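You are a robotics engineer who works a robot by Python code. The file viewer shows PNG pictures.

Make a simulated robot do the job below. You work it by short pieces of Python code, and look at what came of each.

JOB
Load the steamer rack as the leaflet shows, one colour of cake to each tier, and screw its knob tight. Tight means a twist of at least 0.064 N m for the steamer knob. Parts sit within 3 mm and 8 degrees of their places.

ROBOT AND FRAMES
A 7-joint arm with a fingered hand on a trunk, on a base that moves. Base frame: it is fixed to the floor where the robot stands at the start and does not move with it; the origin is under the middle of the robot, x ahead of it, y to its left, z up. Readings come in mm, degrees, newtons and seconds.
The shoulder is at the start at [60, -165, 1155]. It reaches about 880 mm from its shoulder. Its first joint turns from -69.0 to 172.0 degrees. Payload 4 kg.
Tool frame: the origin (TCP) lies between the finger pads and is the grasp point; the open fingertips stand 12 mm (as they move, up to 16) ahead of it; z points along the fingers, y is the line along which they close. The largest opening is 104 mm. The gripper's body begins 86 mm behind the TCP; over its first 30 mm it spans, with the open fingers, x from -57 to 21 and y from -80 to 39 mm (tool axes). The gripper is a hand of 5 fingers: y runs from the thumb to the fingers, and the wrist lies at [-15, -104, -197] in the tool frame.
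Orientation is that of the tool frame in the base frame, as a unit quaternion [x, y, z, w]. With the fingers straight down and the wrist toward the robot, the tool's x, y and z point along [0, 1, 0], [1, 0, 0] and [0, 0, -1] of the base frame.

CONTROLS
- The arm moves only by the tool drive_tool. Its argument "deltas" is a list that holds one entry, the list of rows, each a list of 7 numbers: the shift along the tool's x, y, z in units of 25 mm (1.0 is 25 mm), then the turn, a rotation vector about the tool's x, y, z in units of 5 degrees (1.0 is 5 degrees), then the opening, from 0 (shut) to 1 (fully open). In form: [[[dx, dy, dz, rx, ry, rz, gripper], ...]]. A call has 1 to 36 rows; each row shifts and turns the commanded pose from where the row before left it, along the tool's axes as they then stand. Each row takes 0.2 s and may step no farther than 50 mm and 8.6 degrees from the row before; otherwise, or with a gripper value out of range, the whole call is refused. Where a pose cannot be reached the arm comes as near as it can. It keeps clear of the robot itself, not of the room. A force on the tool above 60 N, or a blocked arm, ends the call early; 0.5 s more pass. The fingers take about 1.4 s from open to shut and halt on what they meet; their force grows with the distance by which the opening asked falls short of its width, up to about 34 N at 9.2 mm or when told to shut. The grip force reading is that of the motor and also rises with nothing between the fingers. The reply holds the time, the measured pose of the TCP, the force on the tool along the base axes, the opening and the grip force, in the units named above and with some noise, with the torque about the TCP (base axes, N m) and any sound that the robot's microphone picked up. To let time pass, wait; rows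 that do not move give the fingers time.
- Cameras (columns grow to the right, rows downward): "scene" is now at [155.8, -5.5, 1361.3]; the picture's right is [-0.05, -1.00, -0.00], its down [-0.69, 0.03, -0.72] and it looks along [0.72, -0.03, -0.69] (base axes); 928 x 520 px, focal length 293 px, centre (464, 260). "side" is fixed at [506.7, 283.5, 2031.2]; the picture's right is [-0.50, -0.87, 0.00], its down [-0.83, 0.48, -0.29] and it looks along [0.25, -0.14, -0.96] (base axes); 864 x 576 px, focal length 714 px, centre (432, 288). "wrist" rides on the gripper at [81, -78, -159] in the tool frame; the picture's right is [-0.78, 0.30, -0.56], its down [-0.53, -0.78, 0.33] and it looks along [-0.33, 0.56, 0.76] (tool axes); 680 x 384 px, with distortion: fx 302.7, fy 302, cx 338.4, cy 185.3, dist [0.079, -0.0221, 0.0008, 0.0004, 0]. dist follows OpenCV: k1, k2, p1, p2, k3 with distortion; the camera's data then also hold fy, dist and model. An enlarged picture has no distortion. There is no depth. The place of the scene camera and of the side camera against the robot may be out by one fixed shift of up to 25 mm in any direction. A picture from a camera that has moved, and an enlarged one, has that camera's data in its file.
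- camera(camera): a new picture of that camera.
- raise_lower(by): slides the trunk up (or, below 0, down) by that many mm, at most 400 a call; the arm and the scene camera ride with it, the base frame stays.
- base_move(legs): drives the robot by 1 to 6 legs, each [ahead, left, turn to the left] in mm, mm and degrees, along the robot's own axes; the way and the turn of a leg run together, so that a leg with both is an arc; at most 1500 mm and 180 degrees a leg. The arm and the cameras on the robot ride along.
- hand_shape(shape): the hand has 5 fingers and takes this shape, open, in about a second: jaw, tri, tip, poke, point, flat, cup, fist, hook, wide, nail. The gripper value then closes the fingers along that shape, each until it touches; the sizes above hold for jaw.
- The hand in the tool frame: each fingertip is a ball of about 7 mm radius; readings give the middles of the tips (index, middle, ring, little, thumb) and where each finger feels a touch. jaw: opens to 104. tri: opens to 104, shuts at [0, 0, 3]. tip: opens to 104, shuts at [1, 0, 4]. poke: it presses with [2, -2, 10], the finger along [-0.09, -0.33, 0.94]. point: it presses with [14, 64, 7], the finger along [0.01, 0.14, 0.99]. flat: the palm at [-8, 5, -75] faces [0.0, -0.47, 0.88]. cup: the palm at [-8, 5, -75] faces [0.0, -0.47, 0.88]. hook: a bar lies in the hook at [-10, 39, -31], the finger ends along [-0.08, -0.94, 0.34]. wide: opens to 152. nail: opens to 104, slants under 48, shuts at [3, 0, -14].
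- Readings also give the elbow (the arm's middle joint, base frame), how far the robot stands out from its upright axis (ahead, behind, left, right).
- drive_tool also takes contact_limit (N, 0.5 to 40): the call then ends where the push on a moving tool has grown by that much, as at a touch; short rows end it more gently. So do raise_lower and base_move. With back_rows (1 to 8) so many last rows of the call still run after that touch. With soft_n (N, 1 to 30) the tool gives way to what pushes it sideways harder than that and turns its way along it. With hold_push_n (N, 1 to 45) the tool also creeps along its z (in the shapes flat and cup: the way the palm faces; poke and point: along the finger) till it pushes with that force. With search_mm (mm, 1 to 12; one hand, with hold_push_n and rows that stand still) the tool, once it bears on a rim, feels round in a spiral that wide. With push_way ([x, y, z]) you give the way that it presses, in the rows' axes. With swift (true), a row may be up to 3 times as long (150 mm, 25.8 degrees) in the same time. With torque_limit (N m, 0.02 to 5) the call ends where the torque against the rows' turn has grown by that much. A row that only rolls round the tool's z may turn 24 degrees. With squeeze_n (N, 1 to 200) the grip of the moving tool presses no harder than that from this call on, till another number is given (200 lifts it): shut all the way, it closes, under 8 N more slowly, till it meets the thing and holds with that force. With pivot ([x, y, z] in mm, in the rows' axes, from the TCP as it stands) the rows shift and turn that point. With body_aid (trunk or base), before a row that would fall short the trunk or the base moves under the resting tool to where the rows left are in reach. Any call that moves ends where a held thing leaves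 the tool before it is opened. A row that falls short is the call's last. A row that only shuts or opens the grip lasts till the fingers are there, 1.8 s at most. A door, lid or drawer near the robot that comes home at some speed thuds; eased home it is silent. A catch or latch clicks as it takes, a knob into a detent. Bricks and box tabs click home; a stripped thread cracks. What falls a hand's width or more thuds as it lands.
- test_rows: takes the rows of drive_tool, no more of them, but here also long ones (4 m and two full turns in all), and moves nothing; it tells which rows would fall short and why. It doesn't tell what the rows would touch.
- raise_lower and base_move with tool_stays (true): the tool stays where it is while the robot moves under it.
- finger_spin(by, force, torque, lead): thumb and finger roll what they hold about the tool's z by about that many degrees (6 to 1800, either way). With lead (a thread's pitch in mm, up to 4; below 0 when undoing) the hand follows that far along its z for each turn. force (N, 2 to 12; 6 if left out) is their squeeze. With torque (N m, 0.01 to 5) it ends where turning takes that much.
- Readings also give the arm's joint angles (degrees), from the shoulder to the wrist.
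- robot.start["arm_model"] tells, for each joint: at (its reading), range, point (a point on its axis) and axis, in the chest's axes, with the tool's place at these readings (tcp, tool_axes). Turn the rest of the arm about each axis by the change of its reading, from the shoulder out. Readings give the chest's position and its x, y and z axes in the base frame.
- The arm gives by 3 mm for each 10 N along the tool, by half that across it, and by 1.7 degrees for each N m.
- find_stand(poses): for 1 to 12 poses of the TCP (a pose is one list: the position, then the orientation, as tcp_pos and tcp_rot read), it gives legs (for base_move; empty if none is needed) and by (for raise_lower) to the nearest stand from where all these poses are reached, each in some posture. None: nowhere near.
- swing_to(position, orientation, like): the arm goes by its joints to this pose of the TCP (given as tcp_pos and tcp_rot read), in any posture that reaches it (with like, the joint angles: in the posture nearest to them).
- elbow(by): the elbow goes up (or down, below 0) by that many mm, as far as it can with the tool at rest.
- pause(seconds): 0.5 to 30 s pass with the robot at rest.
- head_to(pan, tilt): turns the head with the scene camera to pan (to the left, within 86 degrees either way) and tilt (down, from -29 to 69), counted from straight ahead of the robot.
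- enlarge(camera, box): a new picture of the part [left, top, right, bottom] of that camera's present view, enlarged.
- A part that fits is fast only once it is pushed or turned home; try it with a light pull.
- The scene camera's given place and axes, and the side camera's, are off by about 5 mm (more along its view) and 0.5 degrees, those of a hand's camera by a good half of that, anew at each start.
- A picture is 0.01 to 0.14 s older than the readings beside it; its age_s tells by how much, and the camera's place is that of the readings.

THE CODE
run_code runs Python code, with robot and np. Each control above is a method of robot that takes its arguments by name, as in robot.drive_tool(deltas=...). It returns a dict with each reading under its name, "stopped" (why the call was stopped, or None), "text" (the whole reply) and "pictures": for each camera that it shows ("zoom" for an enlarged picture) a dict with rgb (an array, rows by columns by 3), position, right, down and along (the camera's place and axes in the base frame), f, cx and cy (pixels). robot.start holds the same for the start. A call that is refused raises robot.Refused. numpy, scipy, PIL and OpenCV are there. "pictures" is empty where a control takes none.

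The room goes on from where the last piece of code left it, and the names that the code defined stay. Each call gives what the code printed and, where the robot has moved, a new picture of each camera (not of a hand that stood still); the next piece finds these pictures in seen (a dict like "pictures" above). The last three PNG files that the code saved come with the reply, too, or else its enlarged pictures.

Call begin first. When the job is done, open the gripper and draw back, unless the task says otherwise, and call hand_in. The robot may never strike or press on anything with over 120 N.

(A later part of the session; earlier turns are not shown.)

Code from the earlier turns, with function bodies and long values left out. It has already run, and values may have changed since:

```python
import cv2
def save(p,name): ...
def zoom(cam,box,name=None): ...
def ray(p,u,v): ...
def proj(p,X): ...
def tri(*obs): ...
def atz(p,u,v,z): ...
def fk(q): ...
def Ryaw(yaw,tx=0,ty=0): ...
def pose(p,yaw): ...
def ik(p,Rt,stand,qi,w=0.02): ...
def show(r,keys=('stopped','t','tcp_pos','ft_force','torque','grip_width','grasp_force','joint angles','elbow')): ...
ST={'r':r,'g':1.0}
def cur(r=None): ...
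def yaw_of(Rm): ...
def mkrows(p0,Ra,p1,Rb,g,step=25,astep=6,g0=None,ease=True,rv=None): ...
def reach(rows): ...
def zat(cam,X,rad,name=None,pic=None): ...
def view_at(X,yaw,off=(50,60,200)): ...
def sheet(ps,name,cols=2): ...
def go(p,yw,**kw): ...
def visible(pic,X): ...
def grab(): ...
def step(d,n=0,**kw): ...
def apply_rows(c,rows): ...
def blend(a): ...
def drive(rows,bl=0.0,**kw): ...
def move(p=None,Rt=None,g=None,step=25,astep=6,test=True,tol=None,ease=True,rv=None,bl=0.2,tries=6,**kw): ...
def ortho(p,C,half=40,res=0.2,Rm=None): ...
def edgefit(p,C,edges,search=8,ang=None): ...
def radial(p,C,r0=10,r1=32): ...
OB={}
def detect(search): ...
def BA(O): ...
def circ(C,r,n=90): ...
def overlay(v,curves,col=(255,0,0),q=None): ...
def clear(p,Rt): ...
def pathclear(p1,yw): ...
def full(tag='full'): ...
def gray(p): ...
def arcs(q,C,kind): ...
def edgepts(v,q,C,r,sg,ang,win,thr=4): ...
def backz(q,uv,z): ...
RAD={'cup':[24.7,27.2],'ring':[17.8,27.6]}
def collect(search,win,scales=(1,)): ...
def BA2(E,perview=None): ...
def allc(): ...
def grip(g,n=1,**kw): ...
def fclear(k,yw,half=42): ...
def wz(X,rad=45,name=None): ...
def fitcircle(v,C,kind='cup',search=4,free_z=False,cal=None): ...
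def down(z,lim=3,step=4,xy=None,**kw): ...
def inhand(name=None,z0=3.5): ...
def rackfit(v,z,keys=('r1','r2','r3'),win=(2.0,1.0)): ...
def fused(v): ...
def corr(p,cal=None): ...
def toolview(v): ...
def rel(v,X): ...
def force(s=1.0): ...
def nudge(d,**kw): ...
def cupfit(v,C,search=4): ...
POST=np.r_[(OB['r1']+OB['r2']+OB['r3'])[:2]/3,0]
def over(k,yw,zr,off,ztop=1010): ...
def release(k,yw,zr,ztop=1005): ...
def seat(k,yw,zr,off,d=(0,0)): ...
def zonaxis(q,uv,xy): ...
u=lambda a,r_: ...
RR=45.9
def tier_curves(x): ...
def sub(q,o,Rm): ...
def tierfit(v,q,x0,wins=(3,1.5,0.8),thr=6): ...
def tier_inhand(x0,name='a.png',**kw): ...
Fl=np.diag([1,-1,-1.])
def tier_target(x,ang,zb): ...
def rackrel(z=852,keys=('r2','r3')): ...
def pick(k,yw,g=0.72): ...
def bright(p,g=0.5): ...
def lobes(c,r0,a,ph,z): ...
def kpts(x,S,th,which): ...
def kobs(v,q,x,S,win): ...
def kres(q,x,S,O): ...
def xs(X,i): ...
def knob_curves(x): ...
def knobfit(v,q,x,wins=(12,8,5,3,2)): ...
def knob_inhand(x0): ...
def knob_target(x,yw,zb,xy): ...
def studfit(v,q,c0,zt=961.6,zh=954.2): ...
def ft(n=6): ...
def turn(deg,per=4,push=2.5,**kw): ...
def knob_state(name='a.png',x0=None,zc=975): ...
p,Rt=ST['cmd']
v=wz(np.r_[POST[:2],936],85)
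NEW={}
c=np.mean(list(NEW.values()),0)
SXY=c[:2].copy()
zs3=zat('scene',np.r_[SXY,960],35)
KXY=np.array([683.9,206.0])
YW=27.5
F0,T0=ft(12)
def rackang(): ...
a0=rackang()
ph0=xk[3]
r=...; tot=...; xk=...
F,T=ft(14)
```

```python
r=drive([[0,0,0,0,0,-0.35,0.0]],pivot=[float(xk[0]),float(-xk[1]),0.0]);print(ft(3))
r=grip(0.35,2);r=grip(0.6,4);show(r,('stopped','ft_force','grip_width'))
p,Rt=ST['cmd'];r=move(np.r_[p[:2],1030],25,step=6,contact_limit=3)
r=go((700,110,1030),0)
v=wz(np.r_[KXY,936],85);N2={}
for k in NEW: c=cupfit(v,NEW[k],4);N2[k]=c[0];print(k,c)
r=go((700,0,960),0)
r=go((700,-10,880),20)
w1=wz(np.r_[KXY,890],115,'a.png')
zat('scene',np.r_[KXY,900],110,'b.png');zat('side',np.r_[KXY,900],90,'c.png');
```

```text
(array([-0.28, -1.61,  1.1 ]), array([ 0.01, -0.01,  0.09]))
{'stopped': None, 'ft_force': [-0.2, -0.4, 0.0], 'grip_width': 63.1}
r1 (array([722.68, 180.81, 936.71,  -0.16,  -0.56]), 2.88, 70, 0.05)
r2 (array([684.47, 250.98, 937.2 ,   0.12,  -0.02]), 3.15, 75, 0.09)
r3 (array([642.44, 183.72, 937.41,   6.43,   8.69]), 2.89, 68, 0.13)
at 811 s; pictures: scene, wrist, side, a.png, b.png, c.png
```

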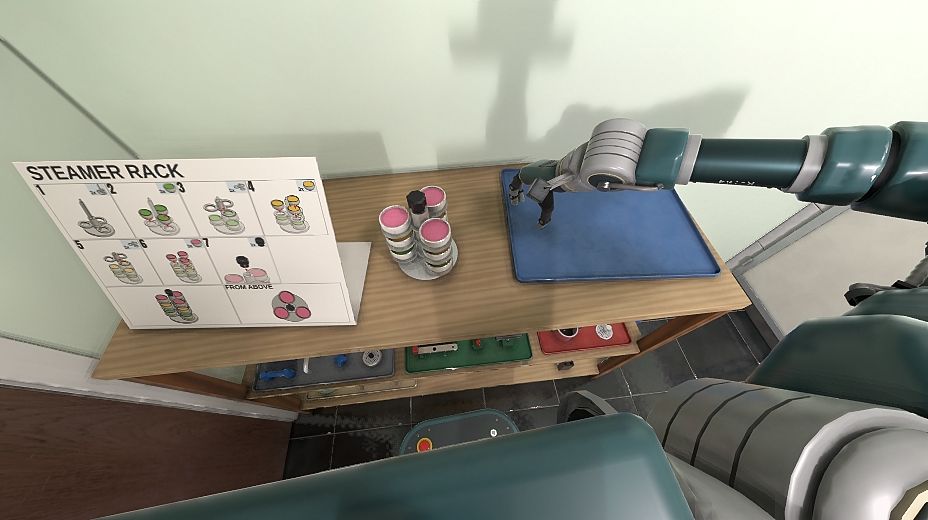

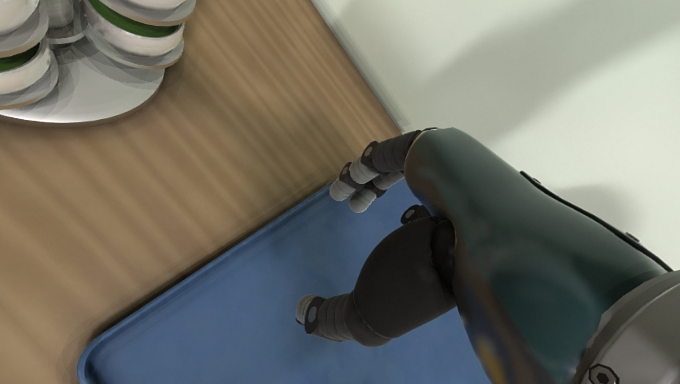

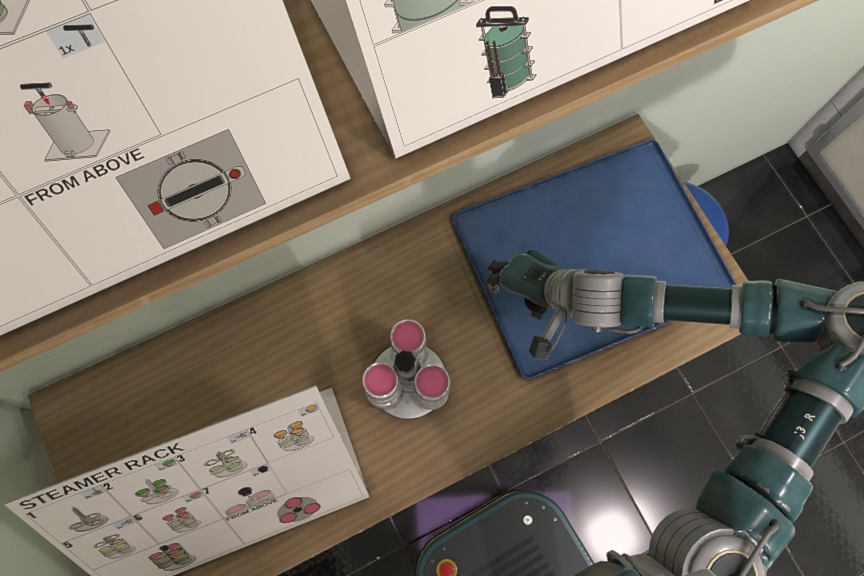

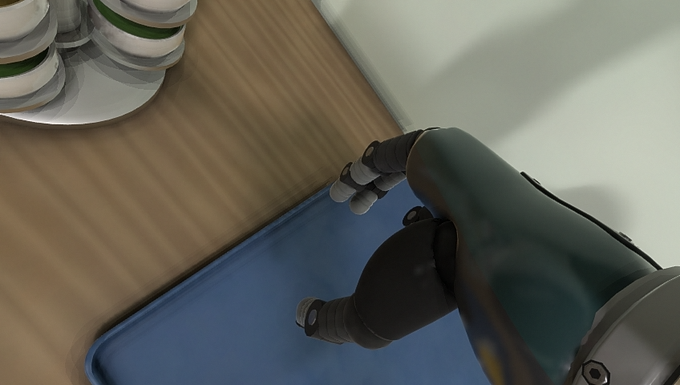

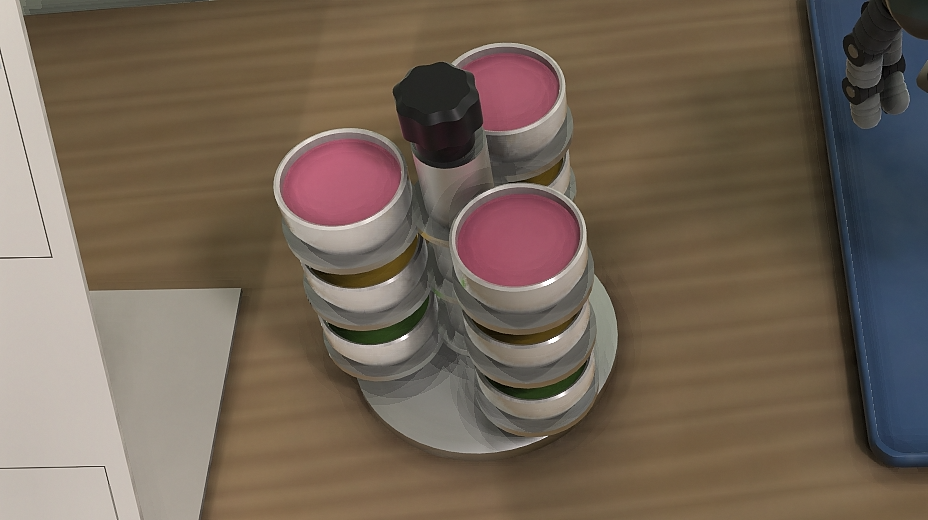

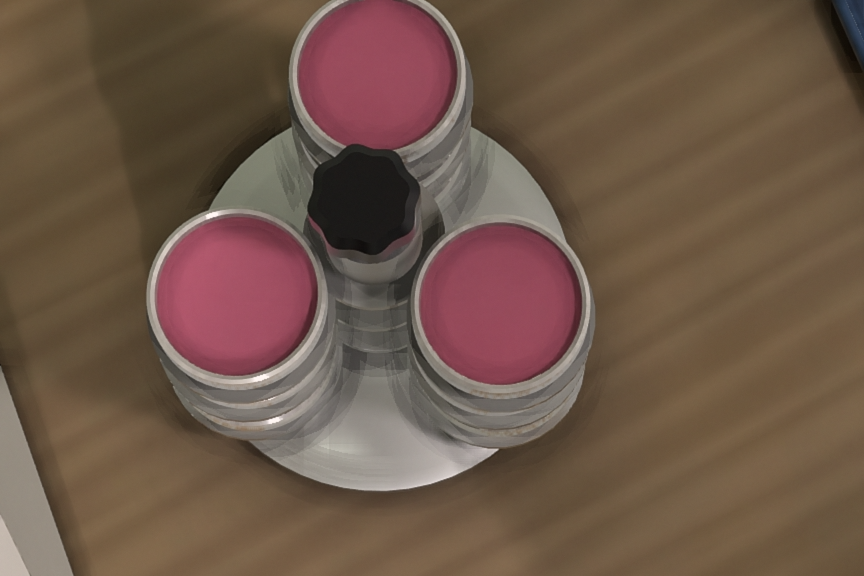

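```python
r=go((720,20,960),10)
r=go((720,60,990),10)
w1=wz(np.r_[KXY,890],100);sc=zat('scene',np.r_[KXY,895],95)
out=[]
for vv in (sc,w1):
    N3={k:cupfit(vv,NEW[k],4) for k in NEW}
    for k in N3: print(vv['cam'],k,N3[k])
    c=np.mean([N3[k][0][:3] for k in N3],0);an=np.mean([(np.degrees(np.arctan2(*(N3[k][0][:3]-c)[[1,0]]))-a) for k,a in zip(('r1','r2','r3'),(0,120,-120))]);print(c,an)
    cvs=[]
    for t in range(3):
        for a in (0,120,240):
            C=c+[RR*np.cos(np.radians(an+a)),RR*np.sin(np.radians(an+a)),-42*t]
            q=corr(vv);a_=np.arctan2(*(q['position']-C)[[1,0]]);th=a_+np.radians(np.linspace(-70,70,40))
            arc=lambda C,r_:C+r_*np.c_[np.cos(th),np.sin(th),0*th]
            cvs+=[arc(C,27.05),arc(C-[0,0,21.8],29.1)]
    out.append(overlay(vv,cvs))
save(out[0],'a.png');save(cv2.resize(out[1],None,fx=1.5,fy=1.5),'b.png')
```

```text
scene r1 (array([728.51, 180.69, 931.78,  -1.1 ,  -0.93]), 2.2, 48, 0.1)
scene r2 (array([686.31, 251.47, 935.56,  -0.75,  -0.14]), 3.34, 78, 0.1)
scene r3 (array([642.03, 183.64, 938.  ,  -0.38,  -0.29]), 3.26, 77, 0.19)
[685.62 205.27 935.11] -31.42799780744527
wrist r1 (array([724.12, 181.46, 936.45,   0.11,  -0.41]), 3.3, 78, 0.09)
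wrist r2 (array([663.44, 218.5 , 999.08,   5.98,  15.98]), 0.63, 16, 0.07)
wrist r3 (array([643.89, 184.02, 937.02,   2.44,   2.91]), 1.82, 46, 0.09)
[677.15 194.66 957.52] -19.350321188341578
at 815 s; pictures: scene, wrist, side, a.png, b.png
```

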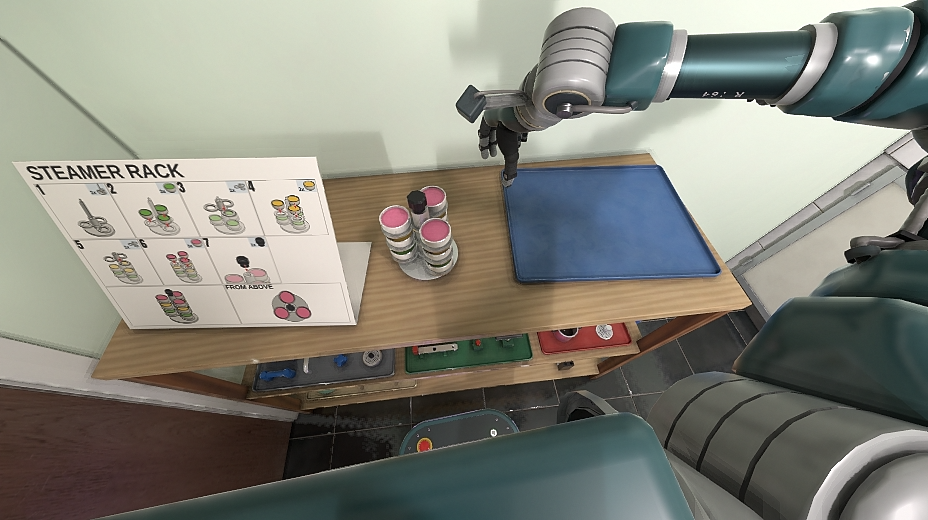

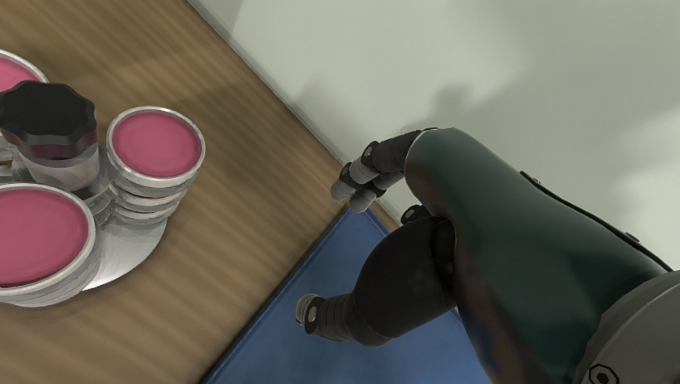

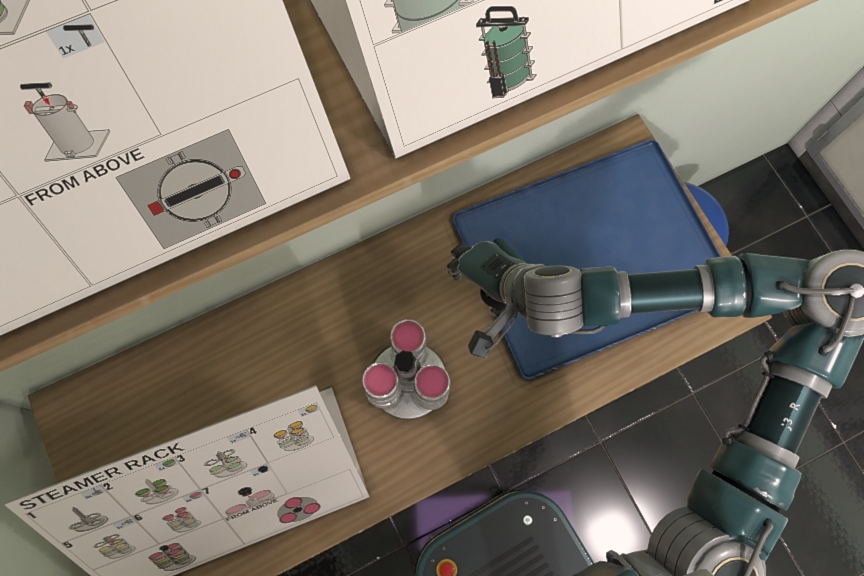

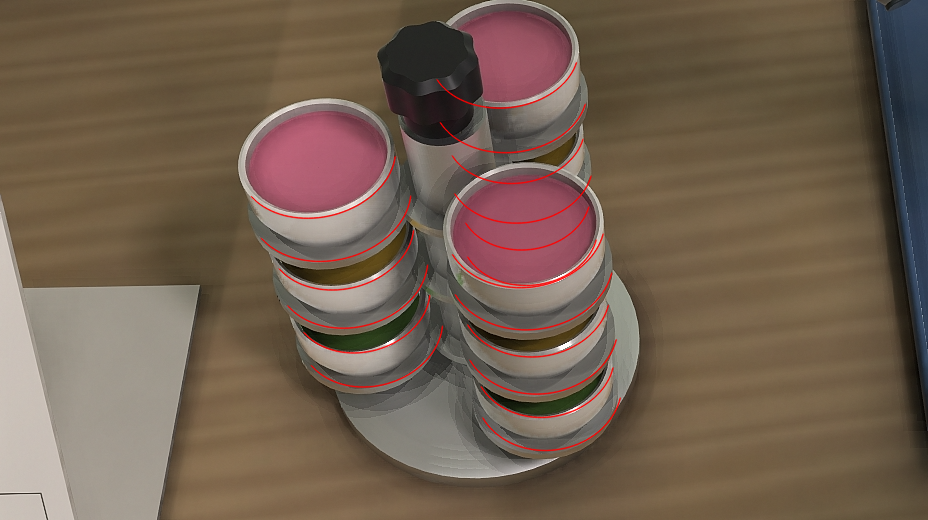

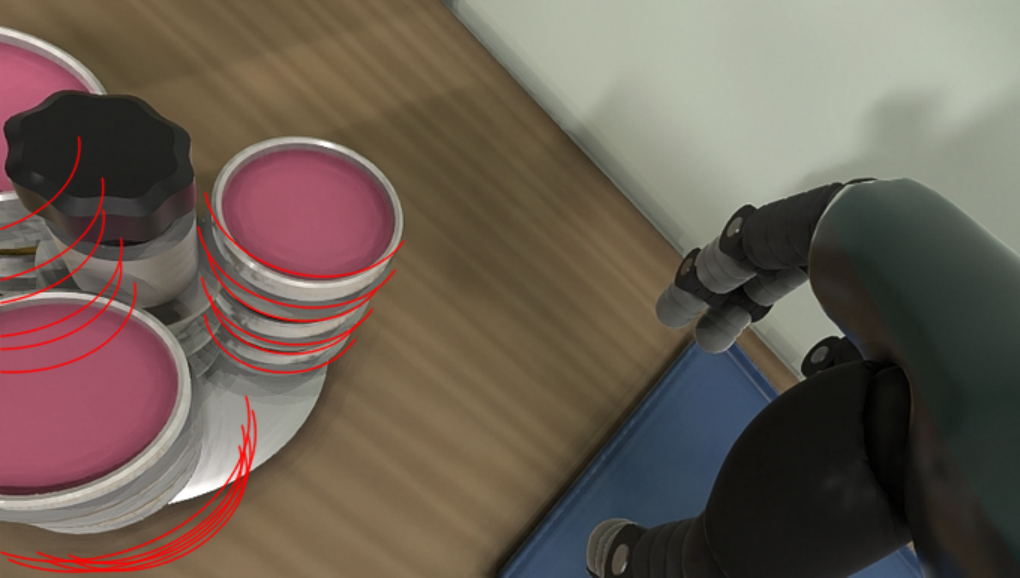

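```python
r=go((680,-80,1040),-30,g=1.0)
r=go((600,-200,1060),-45,g=1.0);show(r)
force(2)
zat('scene',np.r_[KXY,900],115,'a.png');
```

```text
{'stopped': None, 't': 819.6, 'tcp_pos': [600.5, -199.4, 1061.3], 'ft_force': [-0.4, -0.9, -0.5], 'torque': [0.0, 0.01, 0.0], 'grip_width': 95.5, 'grasp_force': 0.1, 'joint angles': [128.9, 95.8, -104.6, 130.6, -114.2, 102.3, -107.8], 'elbow': [267.6, -299.7, 1143.4]}
at 822 s; pictures: scene, wrist, side, a.png
```

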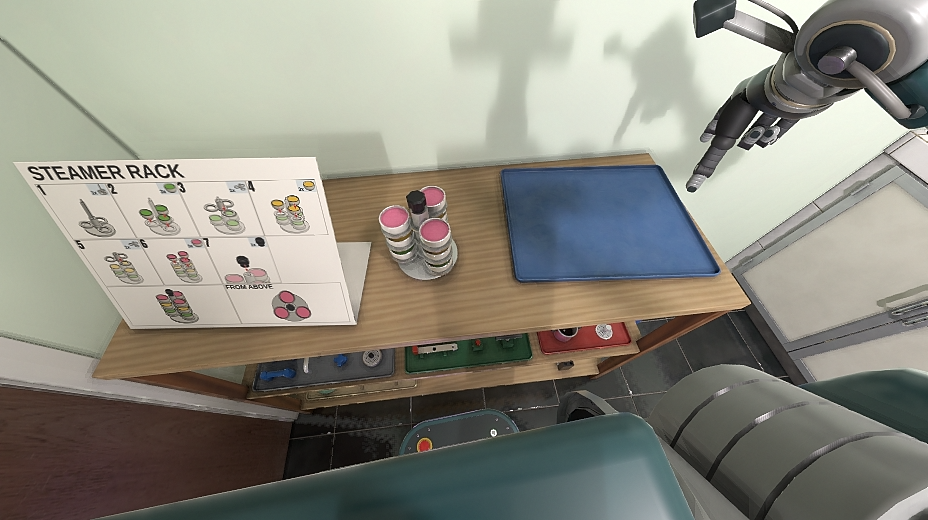

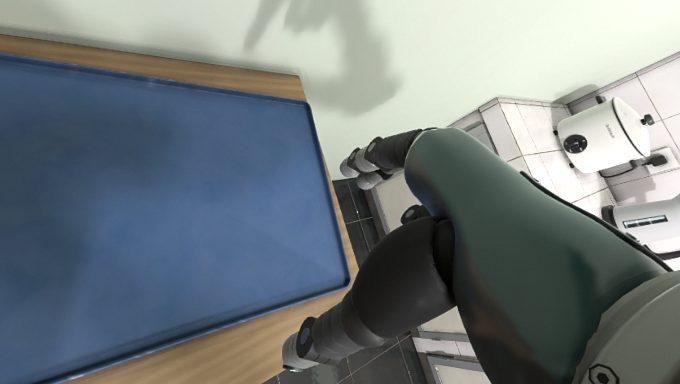

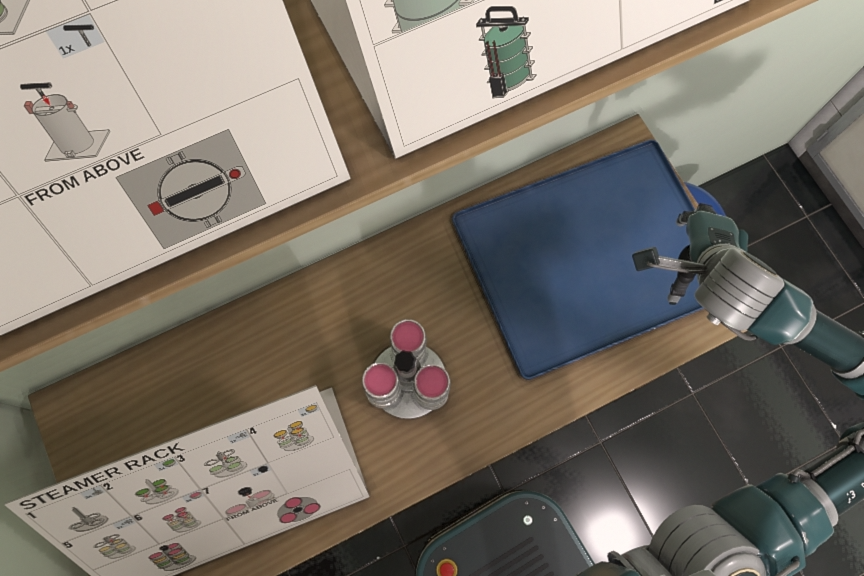

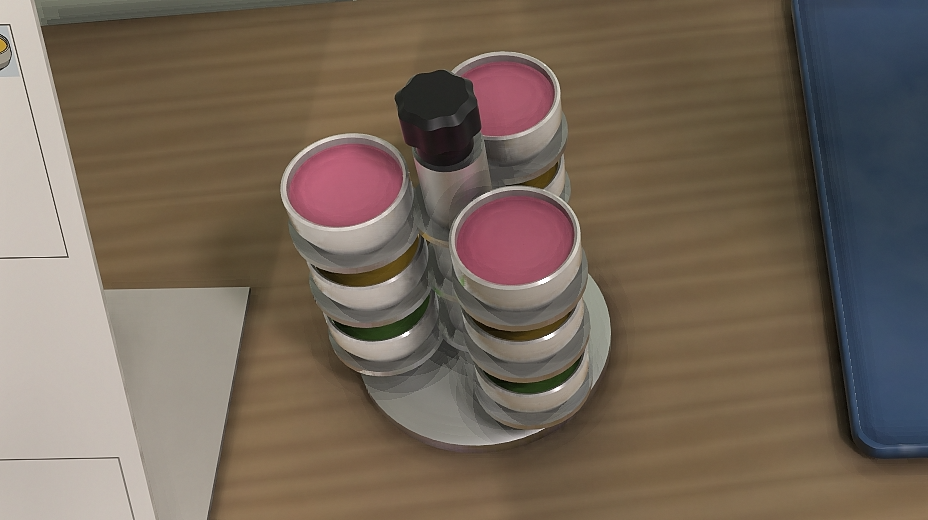

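Request:
hand_in()

```text
Handed in.
```

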